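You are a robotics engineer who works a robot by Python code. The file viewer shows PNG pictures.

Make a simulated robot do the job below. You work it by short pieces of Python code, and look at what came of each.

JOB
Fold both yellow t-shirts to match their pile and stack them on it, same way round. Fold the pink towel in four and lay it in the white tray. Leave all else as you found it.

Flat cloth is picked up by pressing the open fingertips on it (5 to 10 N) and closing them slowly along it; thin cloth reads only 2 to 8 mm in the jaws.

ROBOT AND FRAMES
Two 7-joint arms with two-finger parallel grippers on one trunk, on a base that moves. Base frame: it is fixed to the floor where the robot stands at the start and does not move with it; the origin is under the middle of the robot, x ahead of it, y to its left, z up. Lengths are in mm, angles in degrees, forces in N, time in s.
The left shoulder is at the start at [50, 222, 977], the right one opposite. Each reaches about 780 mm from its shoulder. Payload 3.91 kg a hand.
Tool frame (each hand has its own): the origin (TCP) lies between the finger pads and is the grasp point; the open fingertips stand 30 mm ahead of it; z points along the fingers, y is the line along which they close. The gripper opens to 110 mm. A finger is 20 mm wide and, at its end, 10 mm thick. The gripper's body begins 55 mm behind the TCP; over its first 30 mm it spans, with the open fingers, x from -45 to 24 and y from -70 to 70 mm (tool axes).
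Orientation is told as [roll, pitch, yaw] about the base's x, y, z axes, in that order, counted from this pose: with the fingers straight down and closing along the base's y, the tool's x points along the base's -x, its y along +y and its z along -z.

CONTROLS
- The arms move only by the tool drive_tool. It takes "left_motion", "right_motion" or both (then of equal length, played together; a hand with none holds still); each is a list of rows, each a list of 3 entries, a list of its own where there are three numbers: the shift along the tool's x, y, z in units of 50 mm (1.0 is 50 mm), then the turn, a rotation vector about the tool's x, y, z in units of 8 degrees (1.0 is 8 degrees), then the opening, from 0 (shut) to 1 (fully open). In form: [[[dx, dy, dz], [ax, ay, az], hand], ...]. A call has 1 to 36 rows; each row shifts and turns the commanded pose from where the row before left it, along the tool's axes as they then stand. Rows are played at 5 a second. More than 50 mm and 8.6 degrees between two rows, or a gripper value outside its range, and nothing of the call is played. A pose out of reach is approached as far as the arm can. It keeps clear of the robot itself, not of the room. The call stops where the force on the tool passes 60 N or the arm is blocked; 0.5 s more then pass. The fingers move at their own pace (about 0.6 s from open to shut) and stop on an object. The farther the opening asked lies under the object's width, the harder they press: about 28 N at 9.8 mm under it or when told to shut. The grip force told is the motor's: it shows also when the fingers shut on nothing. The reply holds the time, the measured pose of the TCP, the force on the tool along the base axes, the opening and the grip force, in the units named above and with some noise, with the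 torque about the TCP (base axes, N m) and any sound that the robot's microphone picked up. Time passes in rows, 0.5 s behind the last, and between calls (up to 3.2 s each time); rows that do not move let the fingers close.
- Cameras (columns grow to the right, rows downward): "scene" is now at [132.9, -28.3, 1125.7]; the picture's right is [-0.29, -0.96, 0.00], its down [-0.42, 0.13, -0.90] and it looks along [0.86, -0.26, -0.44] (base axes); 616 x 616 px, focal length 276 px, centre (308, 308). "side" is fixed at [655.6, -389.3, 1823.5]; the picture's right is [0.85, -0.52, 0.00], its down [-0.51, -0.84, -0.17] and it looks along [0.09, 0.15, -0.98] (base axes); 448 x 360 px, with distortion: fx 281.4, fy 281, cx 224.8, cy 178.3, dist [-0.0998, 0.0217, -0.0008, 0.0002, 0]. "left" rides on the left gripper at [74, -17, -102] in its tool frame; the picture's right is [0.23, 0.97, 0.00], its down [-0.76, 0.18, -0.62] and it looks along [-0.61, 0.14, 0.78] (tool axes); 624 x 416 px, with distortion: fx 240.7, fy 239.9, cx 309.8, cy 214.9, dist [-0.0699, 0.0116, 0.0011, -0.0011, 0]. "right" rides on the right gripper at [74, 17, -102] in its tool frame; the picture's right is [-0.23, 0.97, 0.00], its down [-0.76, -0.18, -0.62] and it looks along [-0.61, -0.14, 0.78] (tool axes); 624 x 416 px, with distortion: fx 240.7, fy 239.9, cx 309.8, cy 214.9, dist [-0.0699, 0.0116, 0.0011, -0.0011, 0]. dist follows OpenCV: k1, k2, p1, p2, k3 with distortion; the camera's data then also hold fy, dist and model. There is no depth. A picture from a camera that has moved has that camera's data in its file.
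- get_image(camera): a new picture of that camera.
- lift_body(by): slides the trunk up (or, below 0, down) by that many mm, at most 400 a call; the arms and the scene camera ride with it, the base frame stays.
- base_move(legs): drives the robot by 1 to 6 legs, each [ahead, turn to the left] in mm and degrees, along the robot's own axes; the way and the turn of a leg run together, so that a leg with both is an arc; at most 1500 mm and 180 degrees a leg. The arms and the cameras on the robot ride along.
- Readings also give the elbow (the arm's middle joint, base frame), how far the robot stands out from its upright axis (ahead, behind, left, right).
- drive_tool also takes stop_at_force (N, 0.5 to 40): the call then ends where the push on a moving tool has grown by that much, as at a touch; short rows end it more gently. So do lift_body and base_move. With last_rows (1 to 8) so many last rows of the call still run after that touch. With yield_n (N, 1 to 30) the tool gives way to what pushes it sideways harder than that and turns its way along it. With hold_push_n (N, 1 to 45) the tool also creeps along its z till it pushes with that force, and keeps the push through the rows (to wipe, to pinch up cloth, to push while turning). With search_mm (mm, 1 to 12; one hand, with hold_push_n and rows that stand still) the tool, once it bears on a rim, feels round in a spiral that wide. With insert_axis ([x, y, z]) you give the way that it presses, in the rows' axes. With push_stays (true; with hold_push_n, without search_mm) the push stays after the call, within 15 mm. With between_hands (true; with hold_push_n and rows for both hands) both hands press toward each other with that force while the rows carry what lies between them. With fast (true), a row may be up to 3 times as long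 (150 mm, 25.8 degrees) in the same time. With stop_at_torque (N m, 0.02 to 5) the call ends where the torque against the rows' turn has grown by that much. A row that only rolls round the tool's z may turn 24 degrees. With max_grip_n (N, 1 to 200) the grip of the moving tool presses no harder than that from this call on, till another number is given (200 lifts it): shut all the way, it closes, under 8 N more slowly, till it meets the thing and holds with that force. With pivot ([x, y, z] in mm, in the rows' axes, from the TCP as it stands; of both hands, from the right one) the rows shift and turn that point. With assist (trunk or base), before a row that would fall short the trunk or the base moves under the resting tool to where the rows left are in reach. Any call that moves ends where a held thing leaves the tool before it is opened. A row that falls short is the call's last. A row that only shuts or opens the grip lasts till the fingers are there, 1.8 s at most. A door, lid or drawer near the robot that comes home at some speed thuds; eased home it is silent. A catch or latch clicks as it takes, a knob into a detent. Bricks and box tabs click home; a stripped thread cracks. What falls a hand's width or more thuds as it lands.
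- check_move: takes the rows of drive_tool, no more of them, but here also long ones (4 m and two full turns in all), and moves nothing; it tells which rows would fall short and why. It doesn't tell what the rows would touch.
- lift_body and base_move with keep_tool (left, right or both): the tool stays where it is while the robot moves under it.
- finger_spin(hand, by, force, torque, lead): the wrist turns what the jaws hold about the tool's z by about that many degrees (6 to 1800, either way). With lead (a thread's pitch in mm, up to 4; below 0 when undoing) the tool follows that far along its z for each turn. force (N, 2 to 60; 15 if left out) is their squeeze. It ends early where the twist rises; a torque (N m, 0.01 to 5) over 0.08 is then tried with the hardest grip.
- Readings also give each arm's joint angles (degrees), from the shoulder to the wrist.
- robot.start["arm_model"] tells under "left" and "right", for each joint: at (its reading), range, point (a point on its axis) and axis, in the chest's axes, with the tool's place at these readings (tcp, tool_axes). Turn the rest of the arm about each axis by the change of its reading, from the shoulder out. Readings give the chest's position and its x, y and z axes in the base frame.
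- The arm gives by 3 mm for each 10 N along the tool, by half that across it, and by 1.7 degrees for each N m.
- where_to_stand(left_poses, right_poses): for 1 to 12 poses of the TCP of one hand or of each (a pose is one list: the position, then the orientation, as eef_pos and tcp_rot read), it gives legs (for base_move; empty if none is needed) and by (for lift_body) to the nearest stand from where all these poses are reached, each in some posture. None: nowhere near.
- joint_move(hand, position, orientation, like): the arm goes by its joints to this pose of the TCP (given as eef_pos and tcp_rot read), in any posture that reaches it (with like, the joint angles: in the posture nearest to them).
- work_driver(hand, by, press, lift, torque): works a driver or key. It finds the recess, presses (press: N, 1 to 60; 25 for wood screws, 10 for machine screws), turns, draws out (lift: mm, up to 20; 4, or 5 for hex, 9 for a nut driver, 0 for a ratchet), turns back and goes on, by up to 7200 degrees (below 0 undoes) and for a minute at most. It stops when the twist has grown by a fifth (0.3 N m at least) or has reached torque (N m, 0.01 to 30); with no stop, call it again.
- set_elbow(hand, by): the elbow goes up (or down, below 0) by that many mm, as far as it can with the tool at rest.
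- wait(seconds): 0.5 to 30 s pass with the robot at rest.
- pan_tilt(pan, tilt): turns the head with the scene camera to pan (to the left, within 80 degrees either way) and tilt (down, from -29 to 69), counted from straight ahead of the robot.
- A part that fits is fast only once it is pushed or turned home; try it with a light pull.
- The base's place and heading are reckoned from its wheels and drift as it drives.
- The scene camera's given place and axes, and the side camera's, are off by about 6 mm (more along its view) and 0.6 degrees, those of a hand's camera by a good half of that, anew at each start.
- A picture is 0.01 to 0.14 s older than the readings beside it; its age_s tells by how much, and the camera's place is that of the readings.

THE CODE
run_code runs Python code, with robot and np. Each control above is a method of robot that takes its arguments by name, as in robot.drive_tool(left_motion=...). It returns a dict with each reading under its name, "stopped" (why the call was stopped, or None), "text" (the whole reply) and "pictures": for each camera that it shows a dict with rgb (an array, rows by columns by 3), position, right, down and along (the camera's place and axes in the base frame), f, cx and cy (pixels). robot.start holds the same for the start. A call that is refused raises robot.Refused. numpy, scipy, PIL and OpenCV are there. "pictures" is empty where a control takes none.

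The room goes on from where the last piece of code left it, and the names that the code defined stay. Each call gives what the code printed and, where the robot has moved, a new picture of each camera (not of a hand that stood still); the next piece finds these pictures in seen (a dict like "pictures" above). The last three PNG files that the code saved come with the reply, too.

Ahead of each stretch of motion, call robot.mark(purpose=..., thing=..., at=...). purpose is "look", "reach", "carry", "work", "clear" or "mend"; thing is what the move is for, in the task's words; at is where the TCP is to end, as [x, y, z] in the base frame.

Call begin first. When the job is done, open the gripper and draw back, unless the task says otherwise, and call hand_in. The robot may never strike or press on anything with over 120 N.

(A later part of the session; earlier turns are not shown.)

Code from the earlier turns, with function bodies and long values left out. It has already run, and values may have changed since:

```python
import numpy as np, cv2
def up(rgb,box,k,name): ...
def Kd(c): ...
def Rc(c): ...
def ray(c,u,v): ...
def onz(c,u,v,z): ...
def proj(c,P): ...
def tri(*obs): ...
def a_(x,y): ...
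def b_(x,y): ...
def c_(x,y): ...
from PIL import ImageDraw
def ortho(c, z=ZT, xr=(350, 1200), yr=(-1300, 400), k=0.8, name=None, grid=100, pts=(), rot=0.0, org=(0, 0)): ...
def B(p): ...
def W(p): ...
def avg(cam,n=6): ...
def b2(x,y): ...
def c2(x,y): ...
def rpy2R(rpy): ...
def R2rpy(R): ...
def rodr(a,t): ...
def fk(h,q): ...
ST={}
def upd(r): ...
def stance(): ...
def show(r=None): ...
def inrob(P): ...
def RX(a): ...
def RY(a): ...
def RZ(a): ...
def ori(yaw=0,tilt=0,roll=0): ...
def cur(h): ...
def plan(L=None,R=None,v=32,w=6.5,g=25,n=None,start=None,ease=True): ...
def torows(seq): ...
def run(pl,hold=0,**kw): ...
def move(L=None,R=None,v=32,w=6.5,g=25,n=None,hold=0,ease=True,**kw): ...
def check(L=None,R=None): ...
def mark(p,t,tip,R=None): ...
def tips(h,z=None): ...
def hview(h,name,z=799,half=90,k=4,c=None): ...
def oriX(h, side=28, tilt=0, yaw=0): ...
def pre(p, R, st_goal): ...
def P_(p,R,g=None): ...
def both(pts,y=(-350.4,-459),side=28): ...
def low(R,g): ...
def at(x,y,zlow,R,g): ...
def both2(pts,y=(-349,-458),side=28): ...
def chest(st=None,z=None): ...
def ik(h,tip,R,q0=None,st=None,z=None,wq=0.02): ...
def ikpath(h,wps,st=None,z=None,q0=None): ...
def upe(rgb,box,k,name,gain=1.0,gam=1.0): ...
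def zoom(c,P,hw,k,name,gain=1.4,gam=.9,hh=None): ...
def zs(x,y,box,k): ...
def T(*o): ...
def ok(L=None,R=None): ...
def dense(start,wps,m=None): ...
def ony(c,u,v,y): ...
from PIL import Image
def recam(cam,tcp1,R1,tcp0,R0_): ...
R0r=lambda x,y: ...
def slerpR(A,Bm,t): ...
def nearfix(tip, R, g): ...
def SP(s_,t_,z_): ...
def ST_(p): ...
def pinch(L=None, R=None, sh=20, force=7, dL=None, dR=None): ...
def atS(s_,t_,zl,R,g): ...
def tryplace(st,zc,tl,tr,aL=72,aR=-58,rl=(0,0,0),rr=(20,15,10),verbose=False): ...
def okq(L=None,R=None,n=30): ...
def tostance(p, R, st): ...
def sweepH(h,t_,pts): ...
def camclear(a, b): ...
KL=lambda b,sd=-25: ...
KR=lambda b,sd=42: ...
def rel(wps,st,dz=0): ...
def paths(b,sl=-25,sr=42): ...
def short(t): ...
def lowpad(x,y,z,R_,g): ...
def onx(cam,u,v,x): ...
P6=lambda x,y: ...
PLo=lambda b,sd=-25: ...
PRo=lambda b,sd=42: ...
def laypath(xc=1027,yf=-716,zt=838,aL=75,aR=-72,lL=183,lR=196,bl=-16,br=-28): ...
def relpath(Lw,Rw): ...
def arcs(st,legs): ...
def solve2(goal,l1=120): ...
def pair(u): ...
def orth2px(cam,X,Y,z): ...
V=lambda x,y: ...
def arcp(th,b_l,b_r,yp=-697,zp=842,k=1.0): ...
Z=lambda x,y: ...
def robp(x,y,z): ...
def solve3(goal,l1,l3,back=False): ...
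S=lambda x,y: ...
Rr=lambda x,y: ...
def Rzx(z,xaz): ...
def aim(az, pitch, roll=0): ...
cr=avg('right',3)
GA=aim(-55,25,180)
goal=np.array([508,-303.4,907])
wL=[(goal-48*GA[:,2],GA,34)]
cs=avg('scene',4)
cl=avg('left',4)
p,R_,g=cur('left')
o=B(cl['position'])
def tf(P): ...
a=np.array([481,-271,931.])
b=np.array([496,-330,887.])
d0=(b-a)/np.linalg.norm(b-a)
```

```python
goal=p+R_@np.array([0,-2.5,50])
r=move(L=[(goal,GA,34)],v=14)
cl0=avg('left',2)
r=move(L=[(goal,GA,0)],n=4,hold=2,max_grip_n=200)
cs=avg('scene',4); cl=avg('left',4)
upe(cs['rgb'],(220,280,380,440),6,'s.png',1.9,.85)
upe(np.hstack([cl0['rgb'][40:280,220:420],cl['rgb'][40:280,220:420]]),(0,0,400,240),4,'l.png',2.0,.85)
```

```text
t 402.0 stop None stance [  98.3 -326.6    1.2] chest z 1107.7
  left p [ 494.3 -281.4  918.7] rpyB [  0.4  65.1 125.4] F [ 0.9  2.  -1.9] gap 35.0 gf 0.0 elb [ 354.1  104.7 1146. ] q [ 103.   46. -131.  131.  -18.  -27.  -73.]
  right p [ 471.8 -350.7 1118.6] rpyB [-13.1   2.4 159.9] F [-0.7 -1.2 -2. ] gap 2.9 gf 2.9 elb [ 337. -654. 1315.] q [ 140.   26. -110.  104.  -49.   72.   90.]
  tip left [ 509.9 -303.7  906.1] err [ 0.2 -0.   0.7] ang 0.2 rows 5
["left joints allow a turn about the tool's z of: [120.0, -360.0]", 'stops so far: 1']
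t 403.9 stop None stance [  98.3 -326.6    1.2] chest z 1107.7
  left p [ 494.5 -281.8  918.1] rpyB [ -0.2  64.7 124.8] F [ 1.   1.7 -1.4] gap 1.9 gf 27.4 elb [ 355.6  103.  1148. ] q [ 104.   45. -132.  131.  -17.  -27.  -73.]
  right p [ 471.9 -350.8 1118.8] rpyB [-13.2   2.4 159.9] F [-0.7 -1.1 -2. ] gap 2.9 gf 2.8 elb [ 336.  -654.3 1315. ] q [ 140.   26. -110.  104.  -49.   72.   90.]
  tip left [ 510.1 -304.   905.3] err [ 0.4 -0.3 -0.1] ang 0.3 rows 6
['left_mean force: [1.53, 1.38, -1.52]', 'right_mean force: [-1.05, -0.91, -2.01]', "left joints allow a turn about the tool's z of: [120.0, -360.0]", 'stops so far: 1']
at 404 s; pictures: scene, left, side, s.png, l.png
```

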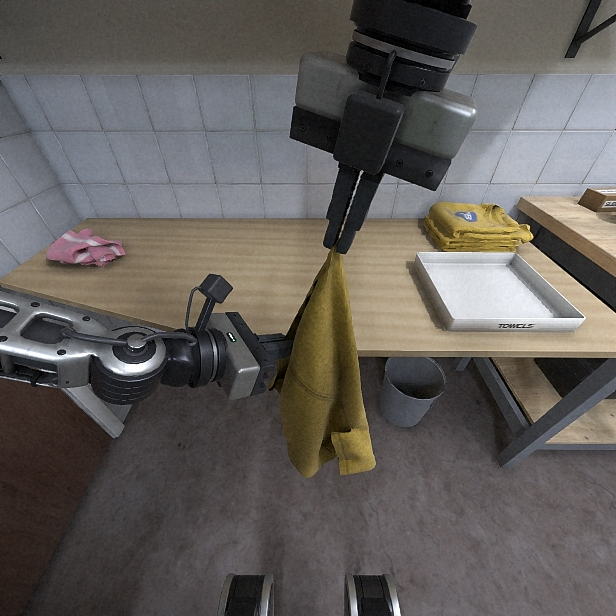

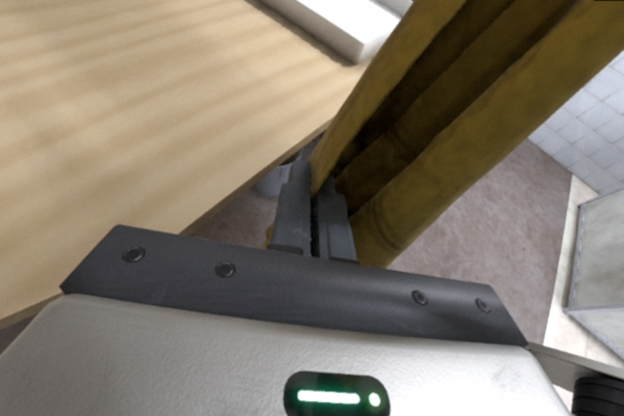

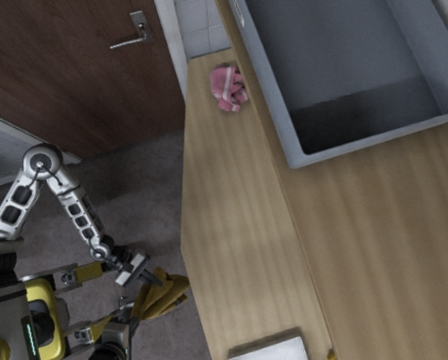

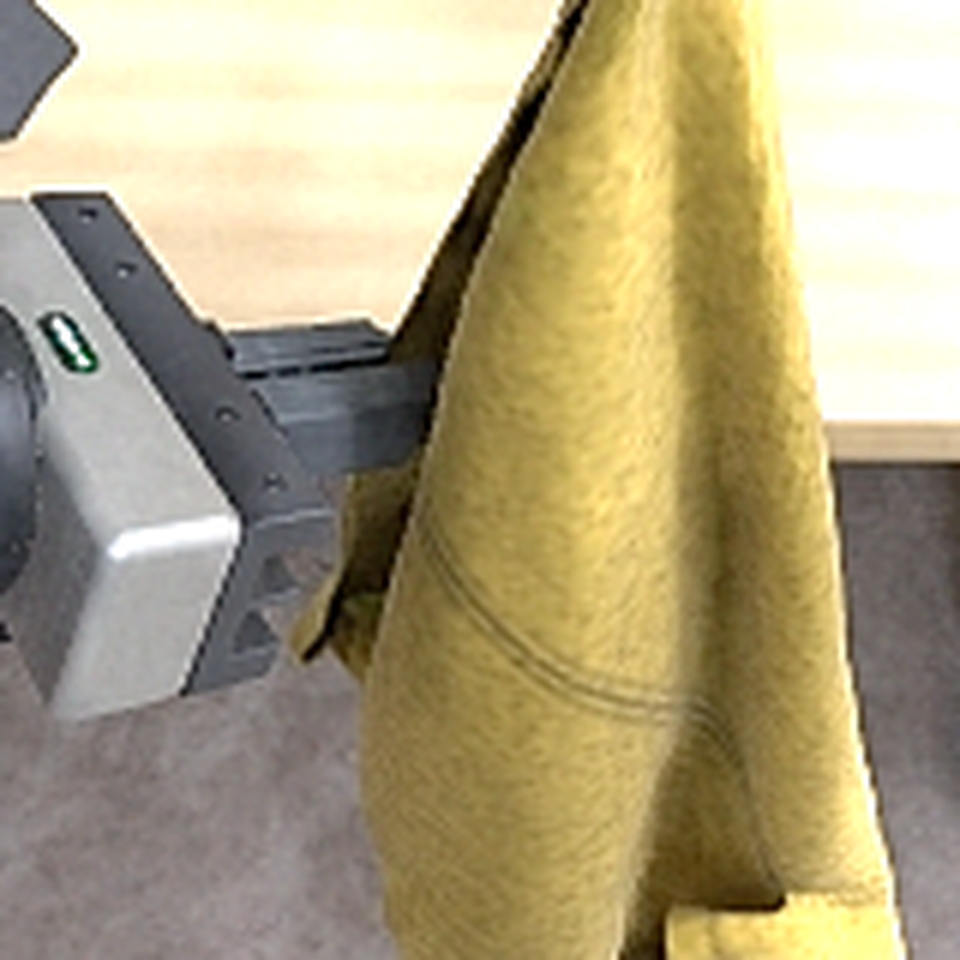

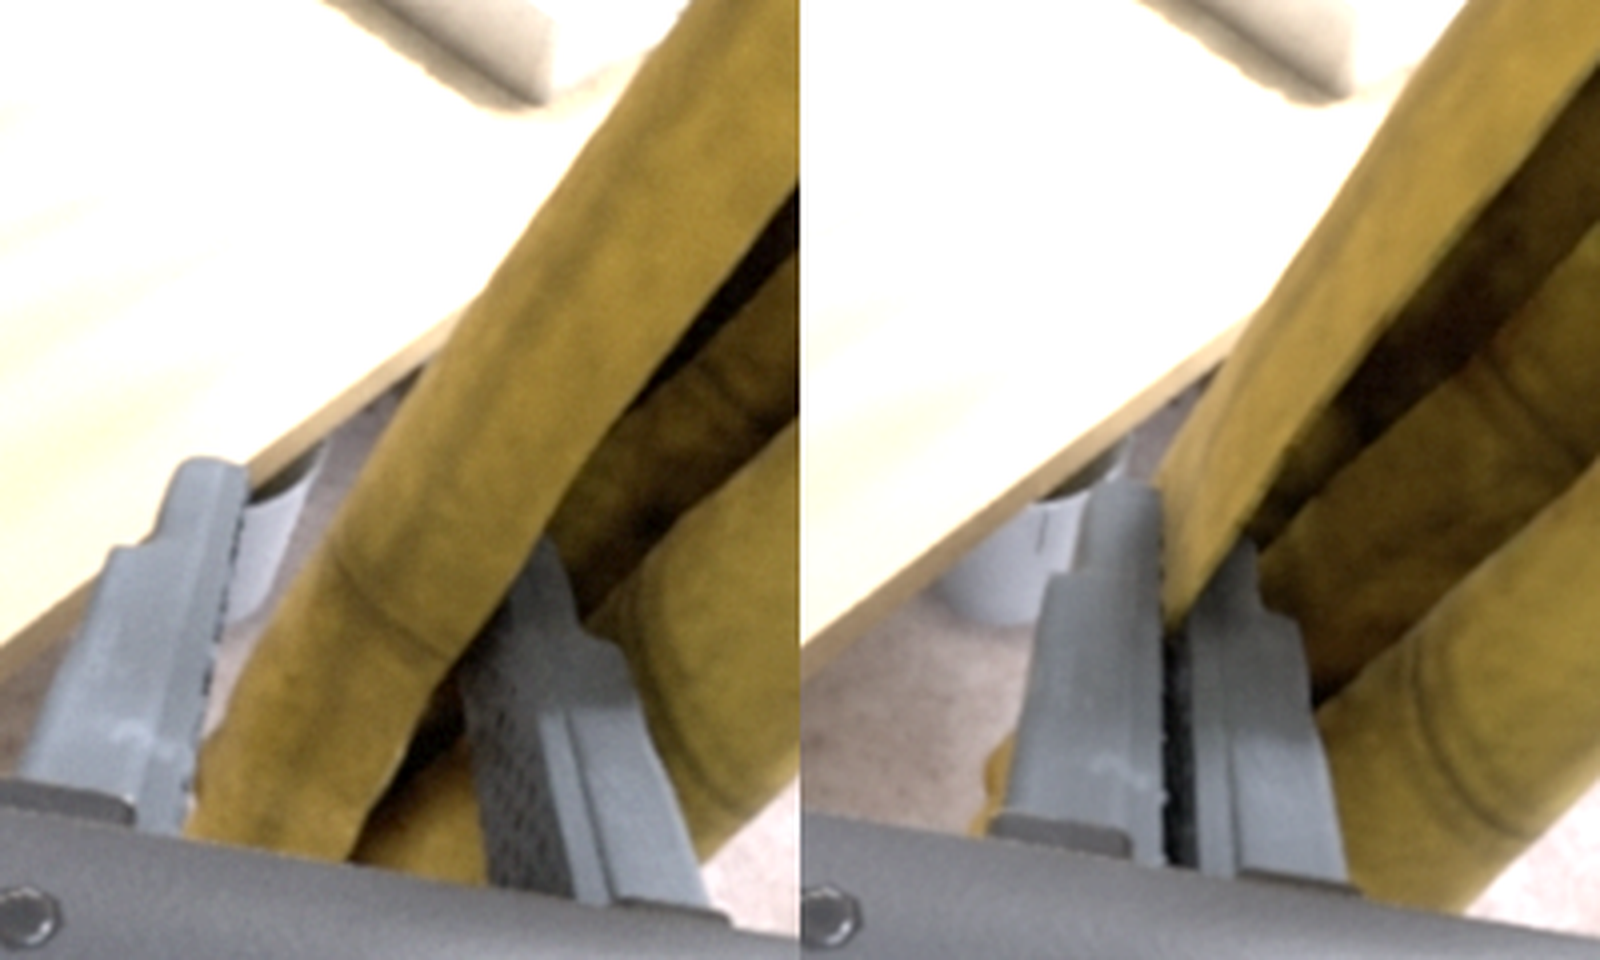

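```python
RRn=cur('right')[1]
wL=[([500,-255,955],aim(-52,35,180),0),([490,-222,1030],aim(-45,55,180),0)]
wR=[([478,-365,1075],Rzx([.12,.3,-.94],-15),0),([480,-385,1045],Rzx([.12,.42,-.9],-10),0)]
wL2=[([490,-222,1045],aim(-44,57,180),0),([487,-235,1120],Rzx([.2,-.3,-.93],-30),0),([485,-270,1185],Rzx([.2,-.25,-.95],-20),0)]
wR2=[([480,-392,1045],Rzx([.12,.42,-.9],-10),30),([460,-465,985],aim(55,50,150),40),([425,-440,880],aim(68,20,180),40)]
for a,b in zip(wL+wL2,wR+wR2): print(camclear(a,b),round(np.linalg.norm(np.array(a[0])-b[0])))
print(okq(L=wL+wL2,R=wR+wR2,n=36))
ikpath('left',wL+wL2); ikpath('right',wR+wR2);
```

```text
94.9 164
145.1 164
153.2 170
221.4 268
270.4 354
every row is in reach
[ 500 -255  955] q [ 134.   47. -146.  138.   15.  -18.  -87.] err 0.0 0.0 elb [ 302.  112. 1240.] wr [ 389. -113. 1081.]
[ 490 -222 1030] q [ 139.   52. -120.  131.  101.  -49. -150.] err 0.0 0.0 elb [ 276.  125. 1248.] wr [ 401. -133. 1210.]
[ 490 -222 1045] q [ 140.   51. -118.  129.  106.  -53. -151.] err 0.0 0.0 elb [ 276.  118. 1257.] wr [ 404. -139. 1230.]
[ 487 -235 1120] q [ 142.   40. -110.  108.  130.  -72. -150.] err 0.0 0.0 elb [ 292.   75. 1295.] wr [ 443. -169. 1325.]
[ 485 -270 1185] q [ 147.   28. -108.   94.  137.  -81. -141.] err 0.0 0.0 elb [ 292.   24. 1333.] wr [ 441. -215. 1393.]
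[ 478 -365 1075] q [ 137.   34. -110.  111.  -52.   67.   84.] err 0.0 0.0 elb [ 335. -695. 1292.] wr [ 451. -431. 1283.]
[ 480 -385 1045] q [ 133.   44. -112.  118.  -56.   60.   76.] err 0.0 0.0 elb [ 329. -737. 1256.] wr [ 454. -477. 1243.]
[ 480 -392 1045] q [ 133.   45. -112.  118.  -56.   60.   75.] err 0.0 0.0 elb [ 325. -743. 1254.] wr [ 454. -484. 1243.]
[ 460 -465  985] q [ 129.   76. -119.  141.  -85.   49.   42.] err 0.0 0.0 elb [ 234. -831. 1155.] wr [ 379. -581. 1154.]
[ 425 -440  880] q [ 105.   82. -146.  135. -154.  -11.   31.] err 0.0 0.0 elb [ 215. -839. 1105.] wr [ 347. -632.  955.]
at 405 s; pictures: scene, side
```

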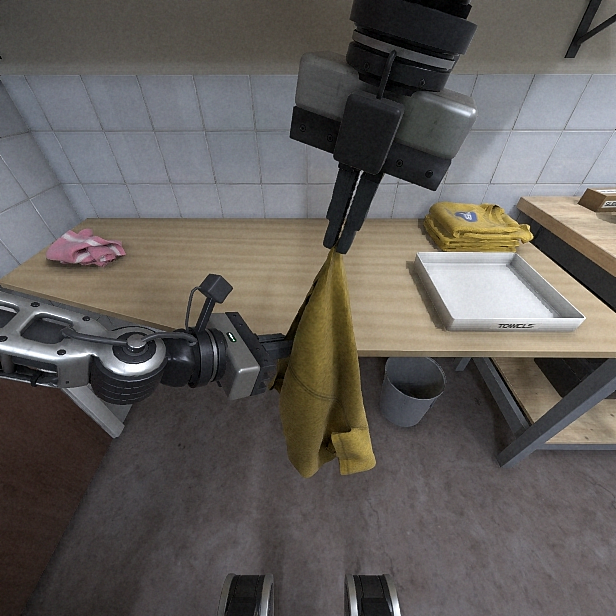

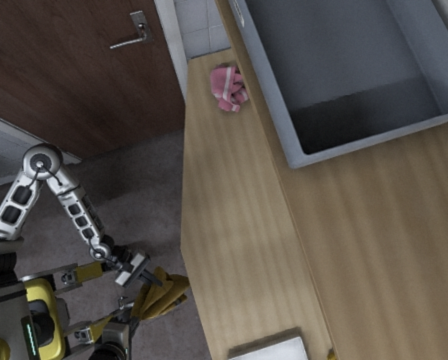

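```python
def fine(h,wps,k=5,pr=True,st=None,z=None,q0=None,start=None):
    p0,R0_=(cur(h)[:2] if start is None else start); q=q0
    for w_ in wps:
        for u in np.linspace(0,1,k+1)[1:]:
            q,e,a,pts=ik(h,np.array(p0)*(1-u)+np.array(w_[0],float)*u,slerpR(R0_,w_[1],u),q,st,z)
        p0,R0_=np.array(w_[0],float),w_[1]
        if pr: print(np.round(w_[0]),'q',q.round(),'err',round(e,1),round(a,1),'elb',pts[3].round(),'wr',pts[5].round())
    return q
wL=[([497,-275,930],aim(-85,32,180),0),([492,-225,1030],aim(-88,60,180),0)]
wL2=[([492,-225,1045],aim(-88,62,180),0),([487,-235,1120],Rzx([.12,-.35,-.93],-55),0),([485,-270,1185],Rzx([.2,-.25,-.95],-20),0)]
for a,b in zip(wL+wL2,wR+wR2): print(camclear(a,b),round(np.linalg.norm(np.array(a[0])-b[0])))
fine('left',wL+wL2); fine('right',wR+wR2);
print(okq(L=wL+wL2,R=wR+wR2,n=36))
```

```text
90.6 172
123.1 161
129.5 167
240.0 268
270.4 354
[ 497 -275  930] q [ 111.   52. -128.  116.  -20.   24.  -80.] err 0.0 0.0 elb [ 328.  124. 1167.] wr [ 481.  -89. 1047.]
[ 492 -225 1030] q [ 148.   37. -141.  111.  -25.   50.  -56.] err 0.0 0.0 elb [ 284.   71. 1305.] wr [ 488. -115. 1221.]
[ 492 -225 1045] q [ 149.   36. -141.  110.  -25.   54.  -54.] err 0.0 0.0 elb [ 280.   63. 1314.] wr [ 488. -122. 1239.]
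[ 487 -235 1120] q [ 165.   24. -145.  105.  -15.   60.  -23.] err 0.0 0.0 elb [ 229.    9. 1371.] wr [ 461. -158. 1324.]
[ 485 -270 1185] q [ 169.   15. -140.   94.  -14.   69.   17.] err 0.0 0.0 elb [ 213.  -38. 1391.] wr [ 441. -215. 1393.]
[ 478 -365 1075] q [ 137.   34. -110.  111.  -52.   67.   84.] err 0.0 0.0 elb [ 335. -695. 1292.] wr [ 451. -431. 1283.]
[ 480 -385 1045] q [ 133.   44. -112.  118.  -56.   60.   76.] err 0.0 0.0 elb [ 329. -737. 1256.] wr [ 454. -477. 1243.]
[ 480 -392 1045] q [ 133.   45. -112.  118.  -56.   60.   75.] err 0.0 0.0 elb [ 325. -743. 1253.] wr [ 454. -484. 1243.]
[ 460 -465  985] q [ 129.   76. -120.  141.  -85.   49.   42.] err 0.0 0.0 elb [ 234. -831. 1157.] wr [ 379. -581. 1154.]
[ 425 -440  880] q [  67.   85. -106.  135.   -5.   10. -119.] err 0.1 0.1 elb [ 198. -842. 1085.] wr [ 348. -632.  955.]
every row is in reach
at 405 s; pictures: scene, side
```

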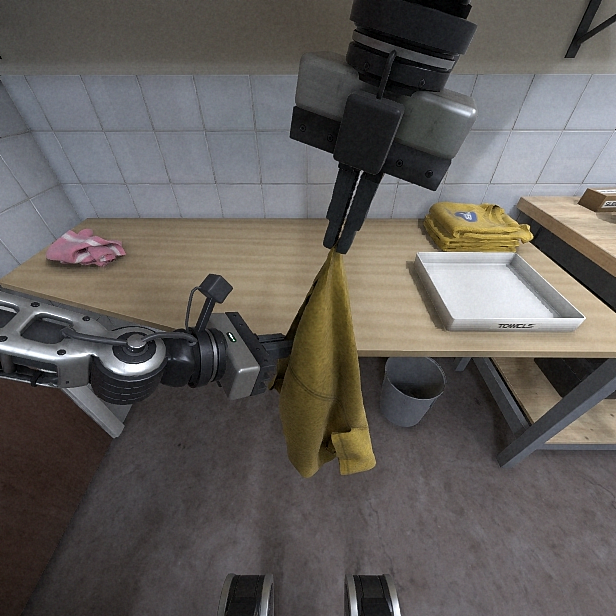

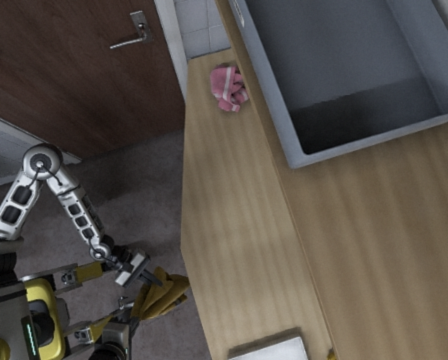

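```python
wR2=[([480,-392,1045],Rzx([.12,.42,-.9],-10),30),([462,-465,985],aim(60,55,140),40),([435,-450,890],aim(72,30,180),40)]
mark('work','yellow t-shirt',wL2[-1][0],wL2[-1][1])
r=move(L=wL,R=wR,v=25,w=6)
if ST['left_joint angles'][5]>0 and not r['stopped']:
    mark('reach','yellow t-shirt other hem corner',wR2[-1][0],wR2[-1][1])
    r=move(L=wL2,R=wR2,v=26,w=6.5,g=12)
    r=robot.wait(seconds=3.0); upd(r)
cs=avg('scene',4); cr=avg('right',4)
upe(cs['rgb'],(180,130,420,490),4,'s.png',1.7,.85)
upe(cr['rgb'],(100,0,520,300),3,'r.png',1.6,.85)
```

```text
t 407.6 stop None stance [  98.3 -326.6    1.2] chest z 1107.4
  left p [ 490.4 -209.3 1056.3] rpyB [-0.2 30.3 92.1] F [ 0.5  1.9 -2.2] gap 1.9 gf 27.1 elb [ 299.5  104.2 1256. ] q [ 136.   46. -124.  112.  -41.   57.  -42.]
  right p [ 476.5 -397.5 1071.8] rpyB [-25.6   2.8 170.1] F [ 0.5 -1.7  0.1] gap 2.9 gf 2.7 elb [ 327.9 -735.8 1255. ] q [ 132.   44. -111.  117.  -56.   60.   76.]
  tip left [ 491.  -224.4 1030.4] err [-1.   0.6  0.4] ang 0.4 rows 12
  tip right [ 480.  -385.  1044.8] err [-0.   0.  -0.2] ang 0.2 rows 12
["left joints allow a turn about the tool's z of: [140.0, -230.0]", "right joints allow a turn about the tool's z of: [120.0, -260.0]", 'stops so far: 1']
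t 411.7 stop None stance [  98.3 -326.6    1.2] chest z 1107.5
  left p [ 478.5 -262.7 1212.8] rpyB [  9.6  16.2 160.1] F [ 2.1  0.4 -1.6] gap 1.9 gf 27.4 elb [ 274.5   16.3 1347. ] q [ 152.   26. -115.   94.  -38.   77.   36.]
  right p [ 427.5 -473.9  905. ] rpyB [   0.1   60.1 -107.9] F [-3.4 -1.7  0.5] gap 38.8 gf 0.1 elb [ 206.6 -839.  1105. ] q [ 101.   84. -129.  134.  -55.   18.  -62.]
  tip left [ 484.6 -270.3 1184.4] err [-0.4 -0.3 -0.6] ang 0.2 rows 18
  tip right [ 435.5 -449.2  890. ] err [0.5 0.8 0. ] ang 0.1 rows 18
["left joints allow a turn about the tool's z of: [230.0, -150.0]", "right joints allow a turn about the tool's z of: [240.0, -110.0]", 'stops so far: 1']
at 415 s; pictures: scene, right, left, side, s.png, r.png
```

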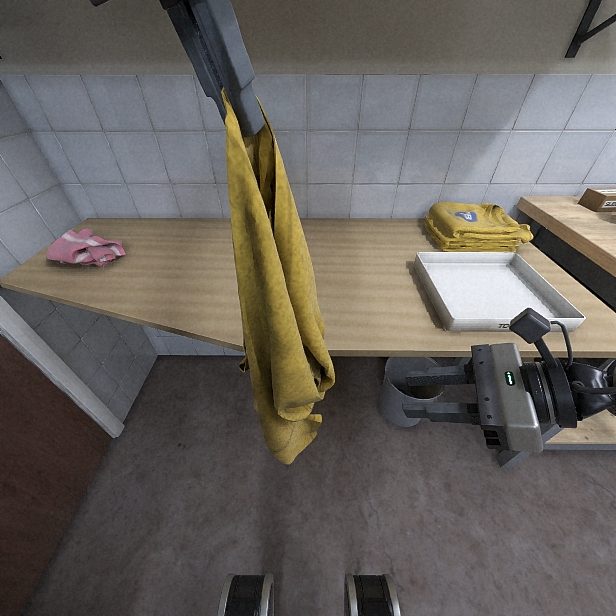

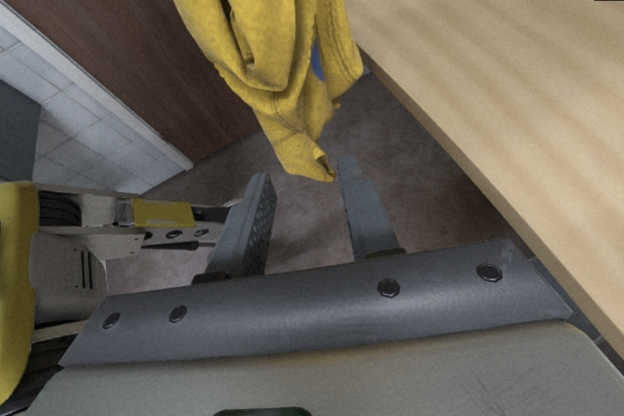

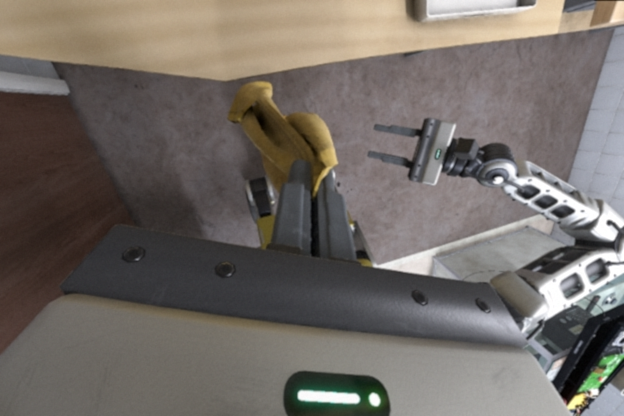

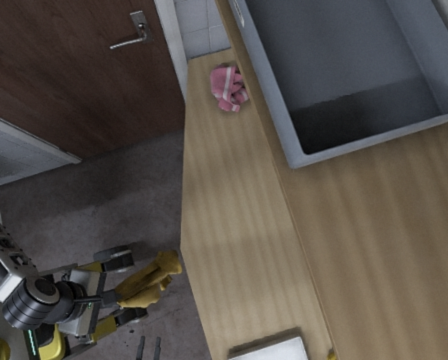

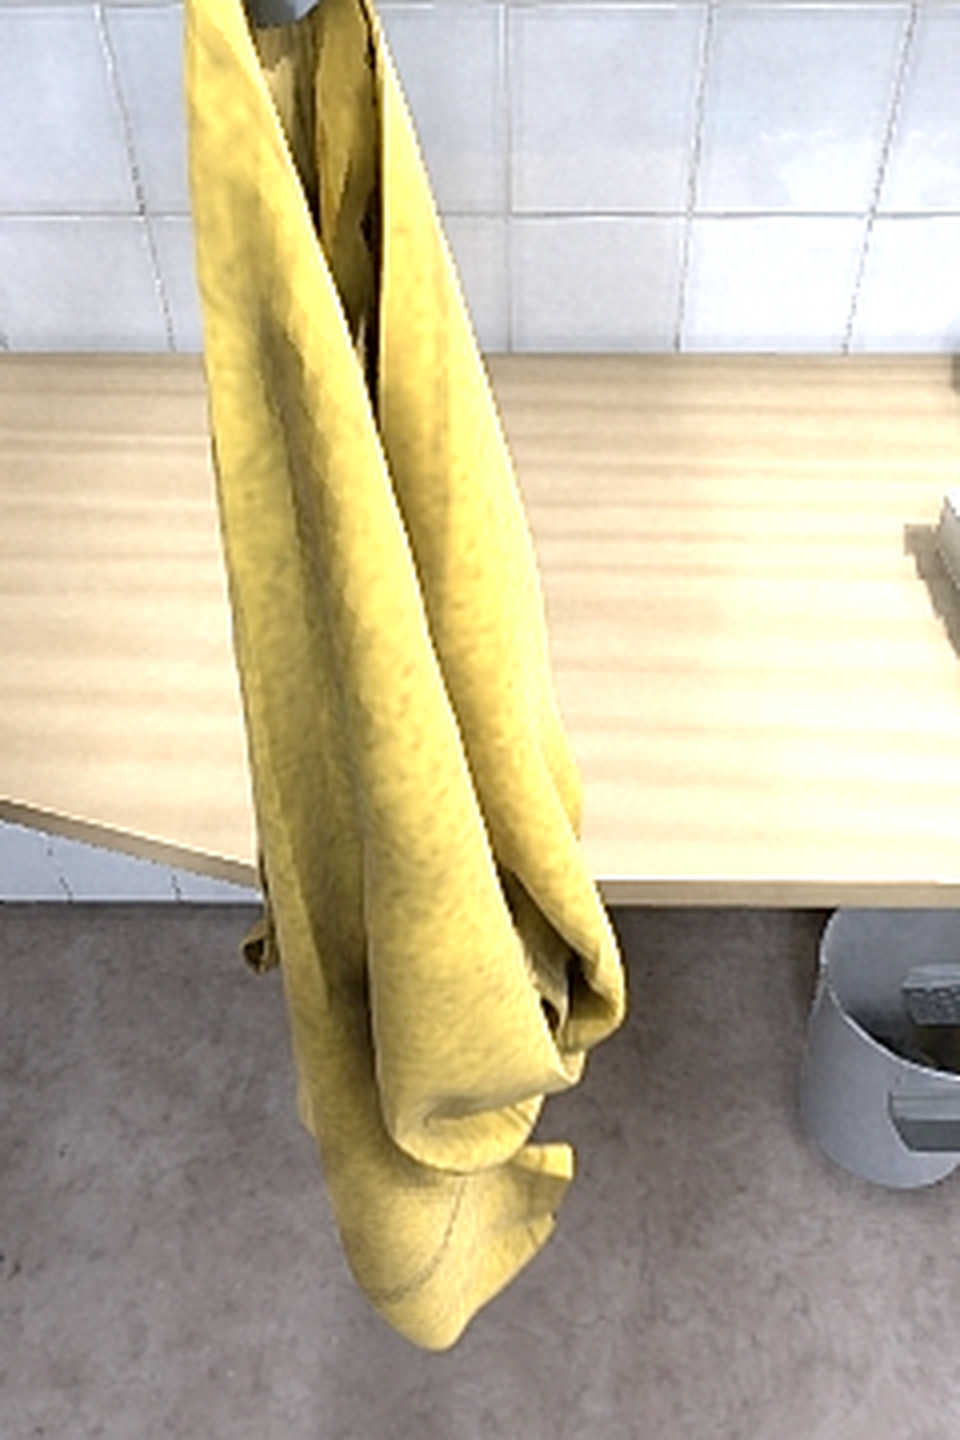

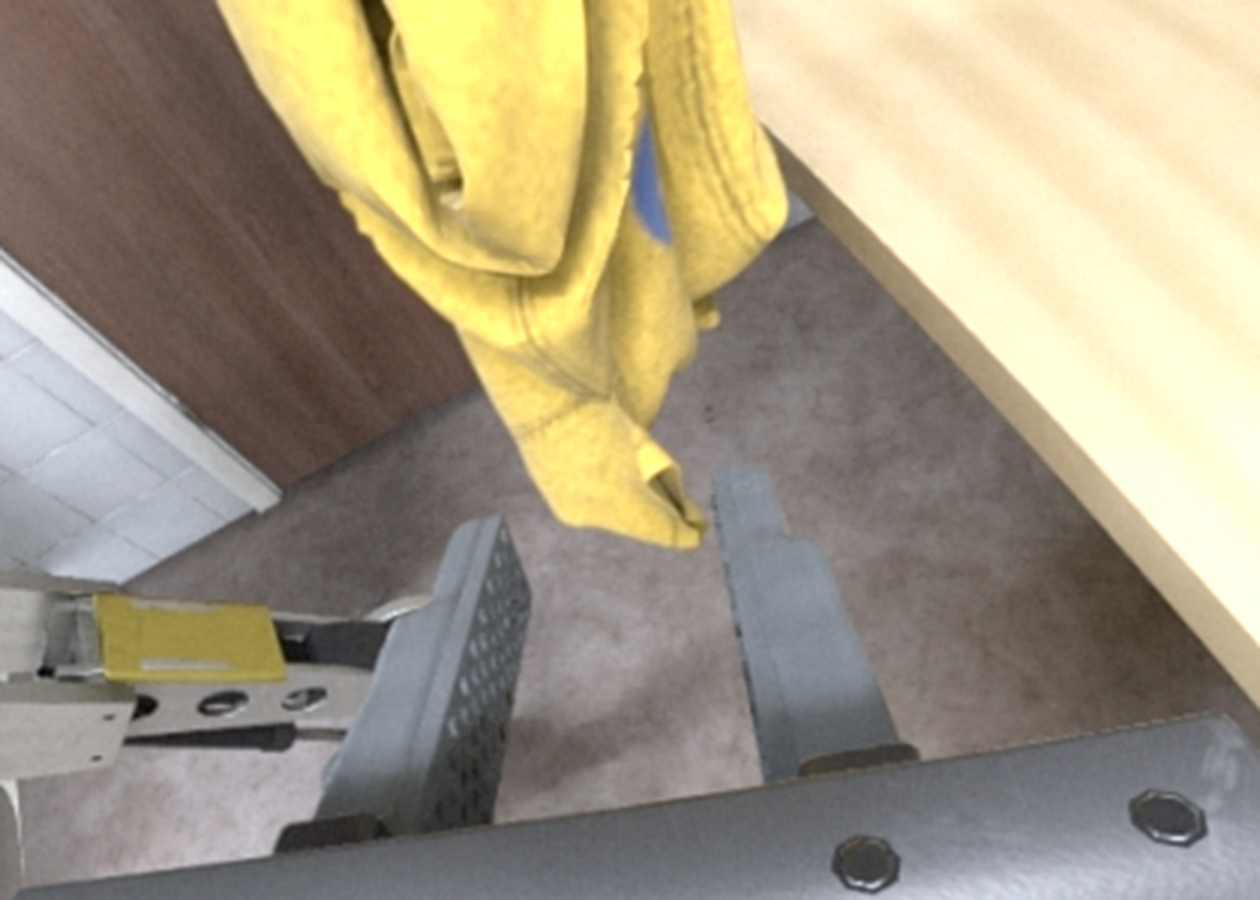

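```python
cs=avg('scene',8); cr=avg('right',8)
upe(cs['rgb'],(265,335,345,435),12,'s.png',1.7,.85)
upe(cr['rgb'],(200,0,330,130),9,'r.png',1.15,1.1)
```

```text
at 416 s; pictures: s.png, r.png
```

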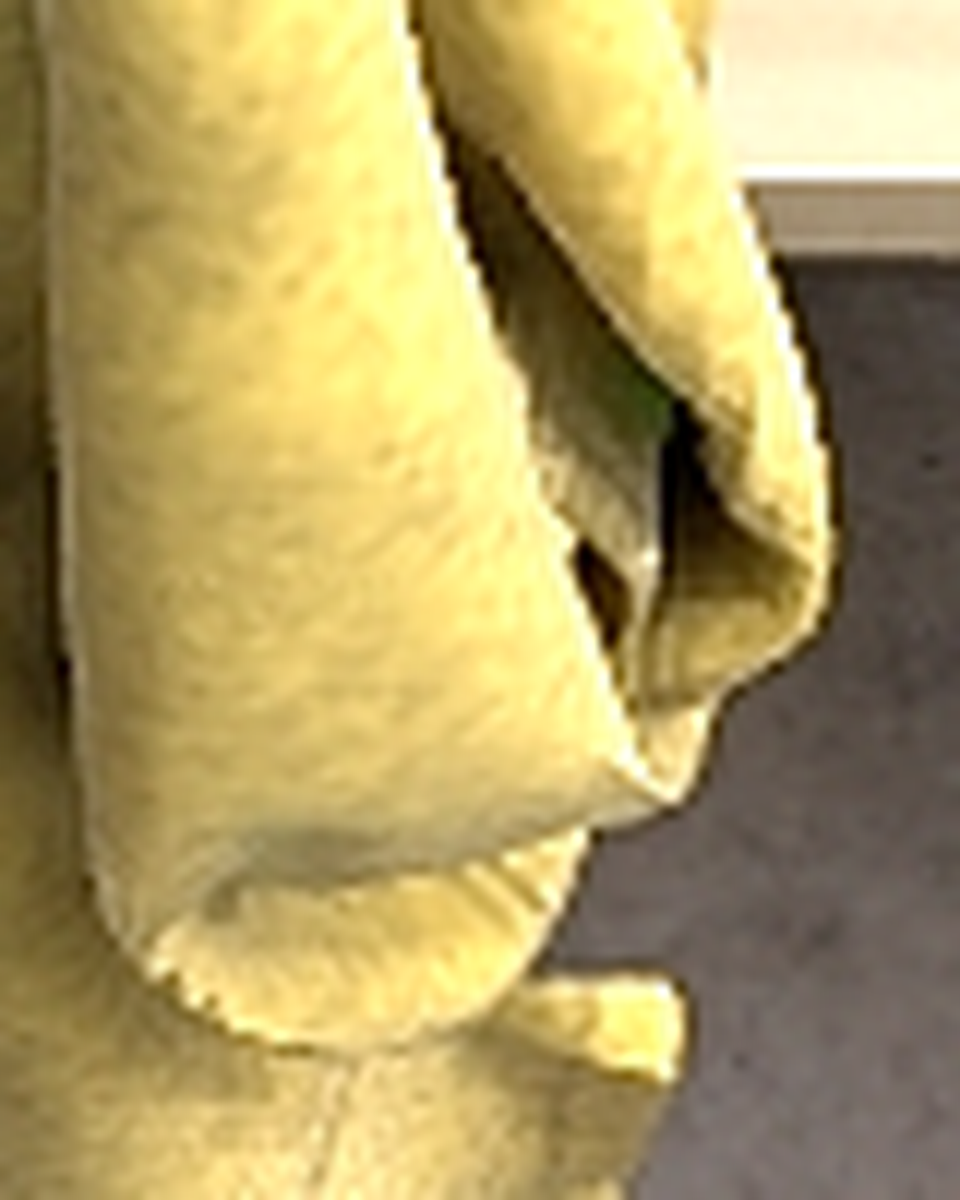

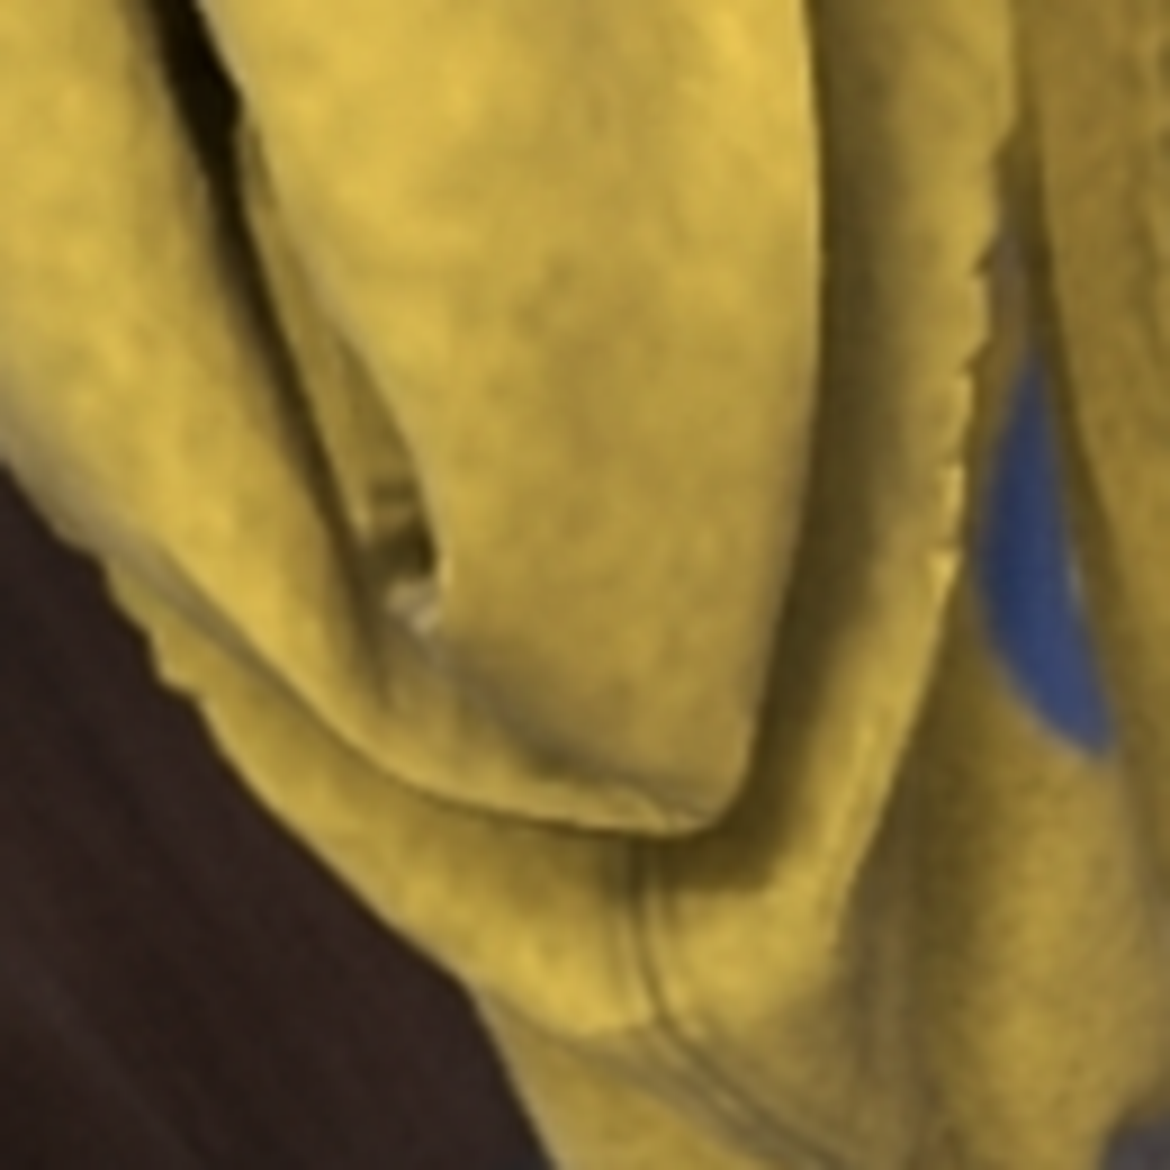

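```python
A=T((cs,321,401),(cr,243,80)); Bp=T((cs,333.5,384),(cr,279,90)); T((cs,326,378),(cr,249,66)); T((cs,319.5,381),(cr,243,60)); T((cs,308,409),(cr,272,106)); T((cs,321,423),(cr,318,151)); T((cs,289,464),(cr,289,174))
print(B(cr['position']))
```

```text
[ 422.1 -335.8  888. ] [array([-1. , -3.3]), array([-2.4,  5. ])]
[ 448.3 -355.8  881.7] [array([-0.1, -0.3]), array([-0.2,  0.4])]
[ 437.5 -344.5  906.8] [array([0.7, 2.2]), array([ 1.7, -3.9])]
[ 434.4 -335.3  906.6] [array([0.3, 1.1]), array([ 0.8, -2. ])]
[ 436.9 -318.1  835.9] [array([-0.7, -2.4]), array([-1.6,  3.1])]
[ 462.  -338.9  750.7] [array([-1.9, -5.4]), array([-3.9,  6.1])]
[ 417.6 -282.4  657.7] [array([-0.5, -1.2]), array([-0.6,  1.1])]
[ 428.2 -529.1 1019.2]
at 416 s; pictures: none, as the robot has not moved
```

```python
pL,RL,_=cur('left')
wL=[([485,-270,1140],RZ(20)@RL,0)]
GB=aim(72,12,180)
wR=[([448,-418,853],GB,46)]
fine('right',wR); print(ok(L=wL,R=wR))
mark('reach','yellow t-shirt other hem corner',[470,-340,840],GB)
r=move(L=wL,R=wR,v=12,w=3.5)
r=robot.wait(seconds=2.0); upd(r)
cs=avg('scene',6); cr=avg('right',6)
upe(cs['rgb'],(280,330,400,470),8,'s.png',1.7,.85)
upe(cr['rgb'],(200,30,420,250),5,'r.png',1.2,1.0)
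```

```text
[ 448 -418  853] q [  45.   74.  -87.  122.    9.   20. -138.] err 0.0 0.0 elb [ 231. -827. 1036.] wr [ 382. -623.  899.]
check: every row is in reach
True
t 417.9 stop None stance [  98.3 -326.6    1.2] chest z 1107.8
  left p [ 477.4 -265.2 1168.7] rpyB [  9.6  16.1 180. ] F [ 0.   0.3 -0.7] gap 1.9 gf 27.8 elb [ 274.5   12.2 1349. ] q [ 153.   26. -117.  103.  -45.   70.   61.]
  right p [ 439.5 -446.1  858.2] rpyB [   1.4   78.4 -106.6] F [-5.6 -3.7 -1.1] gap 44.6 gf 0.1 elb [ 231.8 -824.3 1038. ] q [  48.   74.  -90.  121.   11.   21. -140.]
  tip left [ 485.6 -270.2 1140.3] err [ 0.6 -0.2  0.3] ang 0.1 rows 7
  tip right [ 448.6 -418.1  852.2] err [ 0.6 -0.1 -0.8] ang 0.5 rows 7
["left joints allow a turn about the tool's z of: [250.0, -130.0]", "right joints allow a turn about the tool's z of: [350.0, -100.0]", 'stops so far: 1']
at 420 s; pictures: scene, right, left, side, s.png, r.png
```

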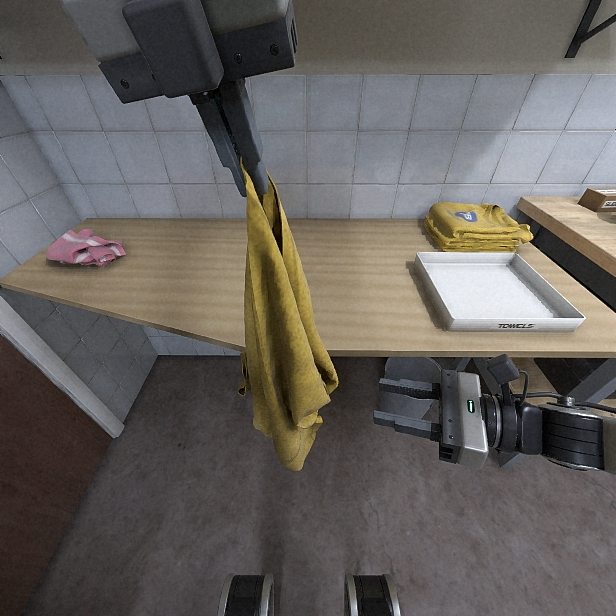

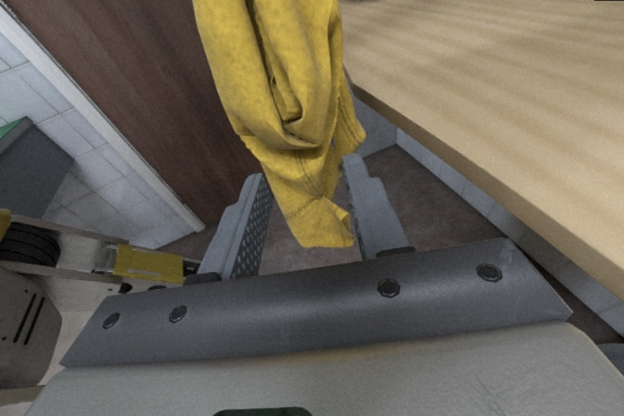

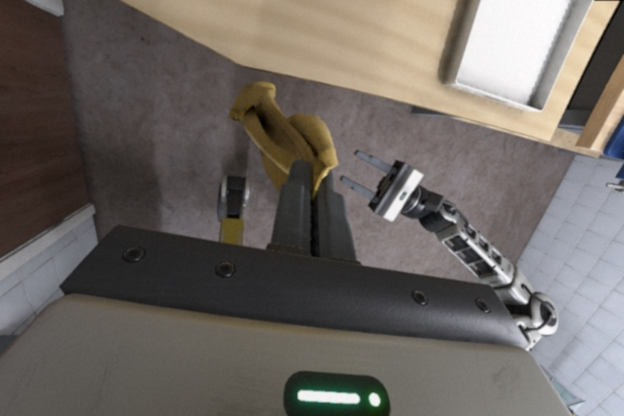

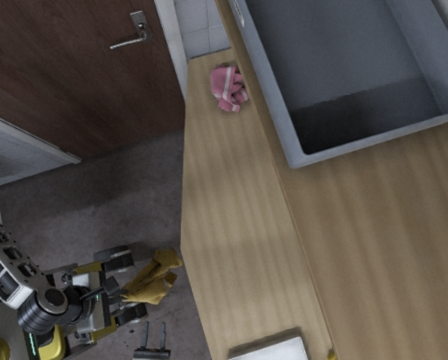

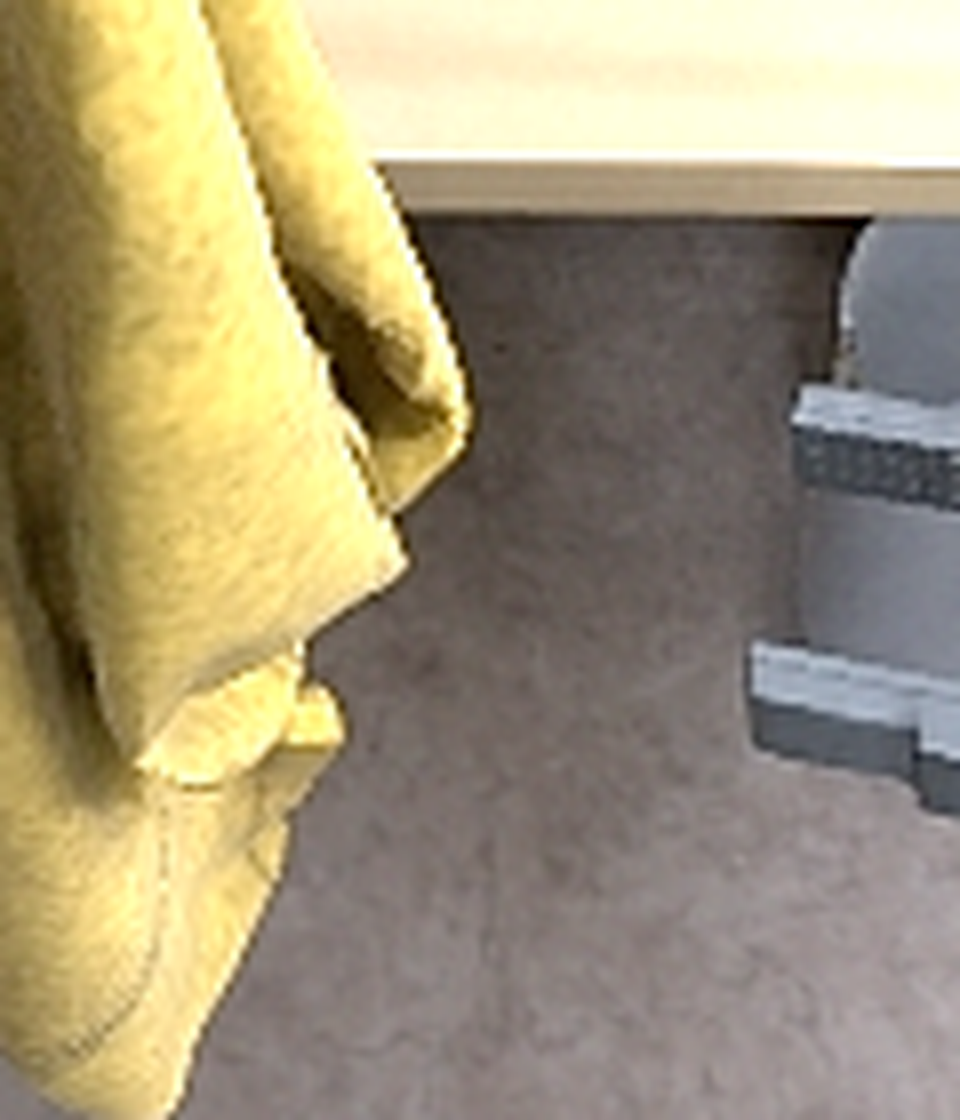

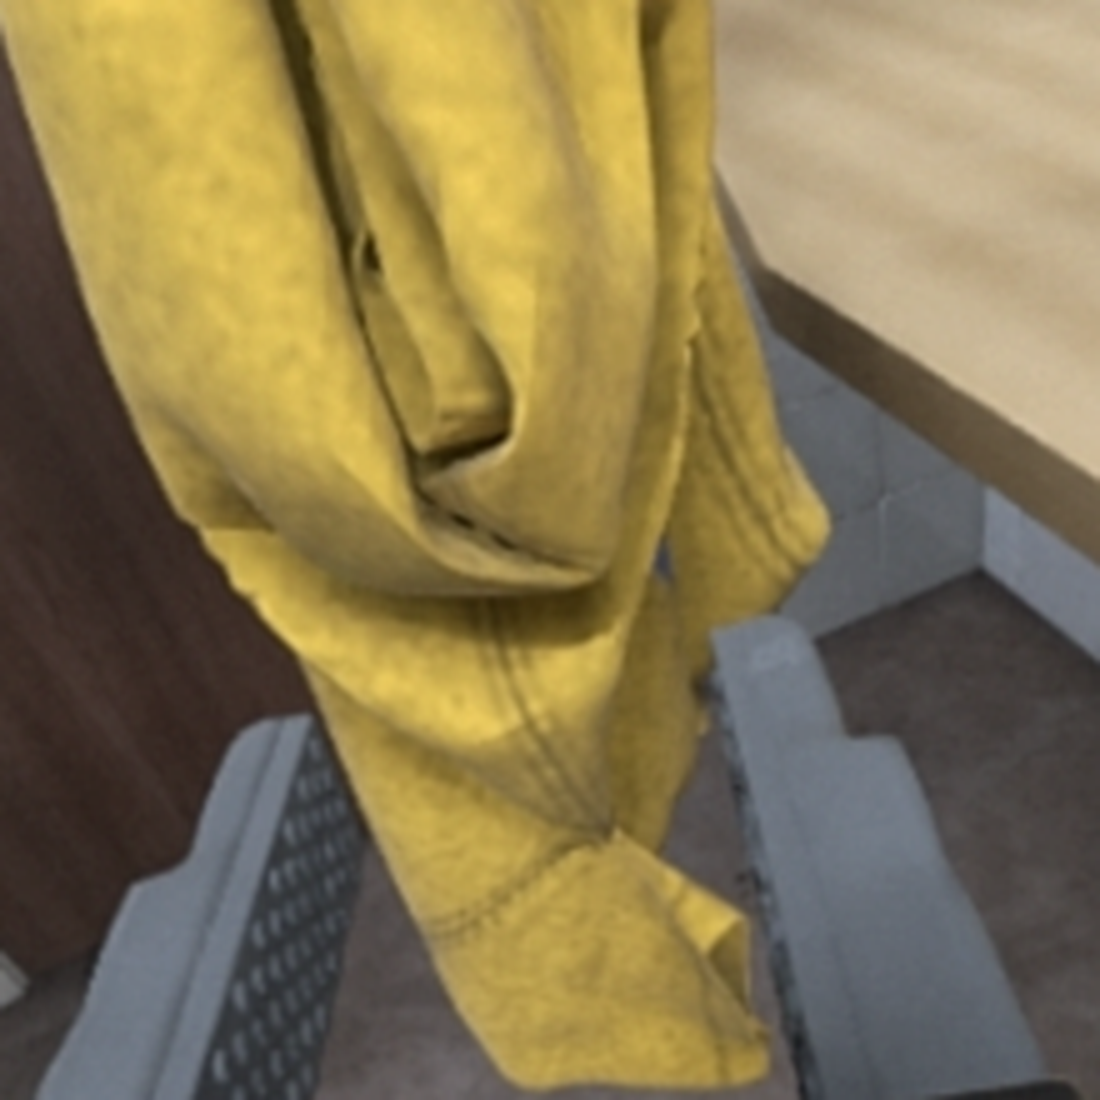

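```python
Bp=T((cs,338.5,383),(cr,319.5,145)); A=T((cs,330.5,400.5),(cr,285,140)); T((cs,331,378.5),(cr,301,118)); T((cs,317,413),(cr,305,172))
p,R_,g=cur('right'); o=B(cr['position'])
def onplane(c,u,v,P0,n):
    d=B(ray(c,u,v)); o=B(c['position']); return o+d*((np.array(P0)-o)@n)/(d@n)
n=R_[:,2]
Bq=onplane(cr,319.5,145,Bp,n); print('B',Bq.round(1))
for nm,uv,dd in (('A',(285,140),-5),('gap',(284,128),0),('kink',(301,118),0),('r1',(325,125),8),('r2',(330,85),20),('lip',(295,149),5),('l1',(268,146),15),('l2',(235,130),45),('fold2',(305,172),35),('fold2r',(323,160),35)):
    q=onplane(cr,*uv,Bp+n*dd,n); print(nm,(R_.T@(q-Bq)).round(1))
print(R_.round(2))
def overlay(c,goal,Rg,g,box,k,name,gain=1.2,gam=1.0,L=60):
    upe(c['rgb'],box,k,name,gain,gam); im=Image.open(name); d=ImageDraw.Draw(im)
    for s in (1,-1):
        for z0,col in ((0,'red'),(-25,'blue')):
            pts=[goal+Rg@np.array([x,s*y,z0]) for x,y in ((-10,g/2),(10,g/2),(10,g/2+10),(-10,g/2+10),(-10,g/2))]
            uv=(proj(c,np.array([W(q) for q in pts]))-box[:2]+.5)*k; d.line([tuple(x) for x in uv],fill=col,width=2)
    im.save(name)
for sg in (1,-1): print(sg,(GB@RZ(sg*45)).round(2))
```

```text
[ 474.4 -368.4  838.7] [array([0.3, 1.7]), array([ 2. , -2.7])]
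[ 446.5 -353.2  842.9] [array([-0.3, -1.5]), array([-1.6,  2.2])]
[ 468.4 -354.8  859.7] [array([0.2, 1.9]), array([ 2.2, -3.1])]
[ 456.4 -333.5  786.1] [array([-0.4, -2.1]), array([-2. ,  2.6])]
B [ 472.3 -368.2  836.8]
A [ 12.4 -25.4  -5. ]
gap [ 20.2 -24.3   0. ]
kink [24.7 -9.3  0. ]
r1 [12.6  7.5  8. ]
r2 [39.1 17.4 20. ]
lip [ -0.8 -21.3   5. ]
l1 [  3.6 -45.6  15. ]
l2 [ 16.3 -79.9  45. ]
fold2 [-39.9 -22.8  35. ]
fold2r [-30.7  -1.7  35. ]
[[ 0.1  0.9  0.3]
 [ 0.2 -0.3  0.9]
 [ 1.   0.  -0.2]]
1 [[ 0.7  0.6  0.3]
 [-0.1 -0.4  0.9]
 [ 0.7 -0.7 -0.2]]
-1 [[-0.6  0.7  0.3]
 [ 0.4 -0.1  0.9]
 [ 0.7  0.7 -0.2]]
at 420 s; pictures: none, as the robot has not moved
```

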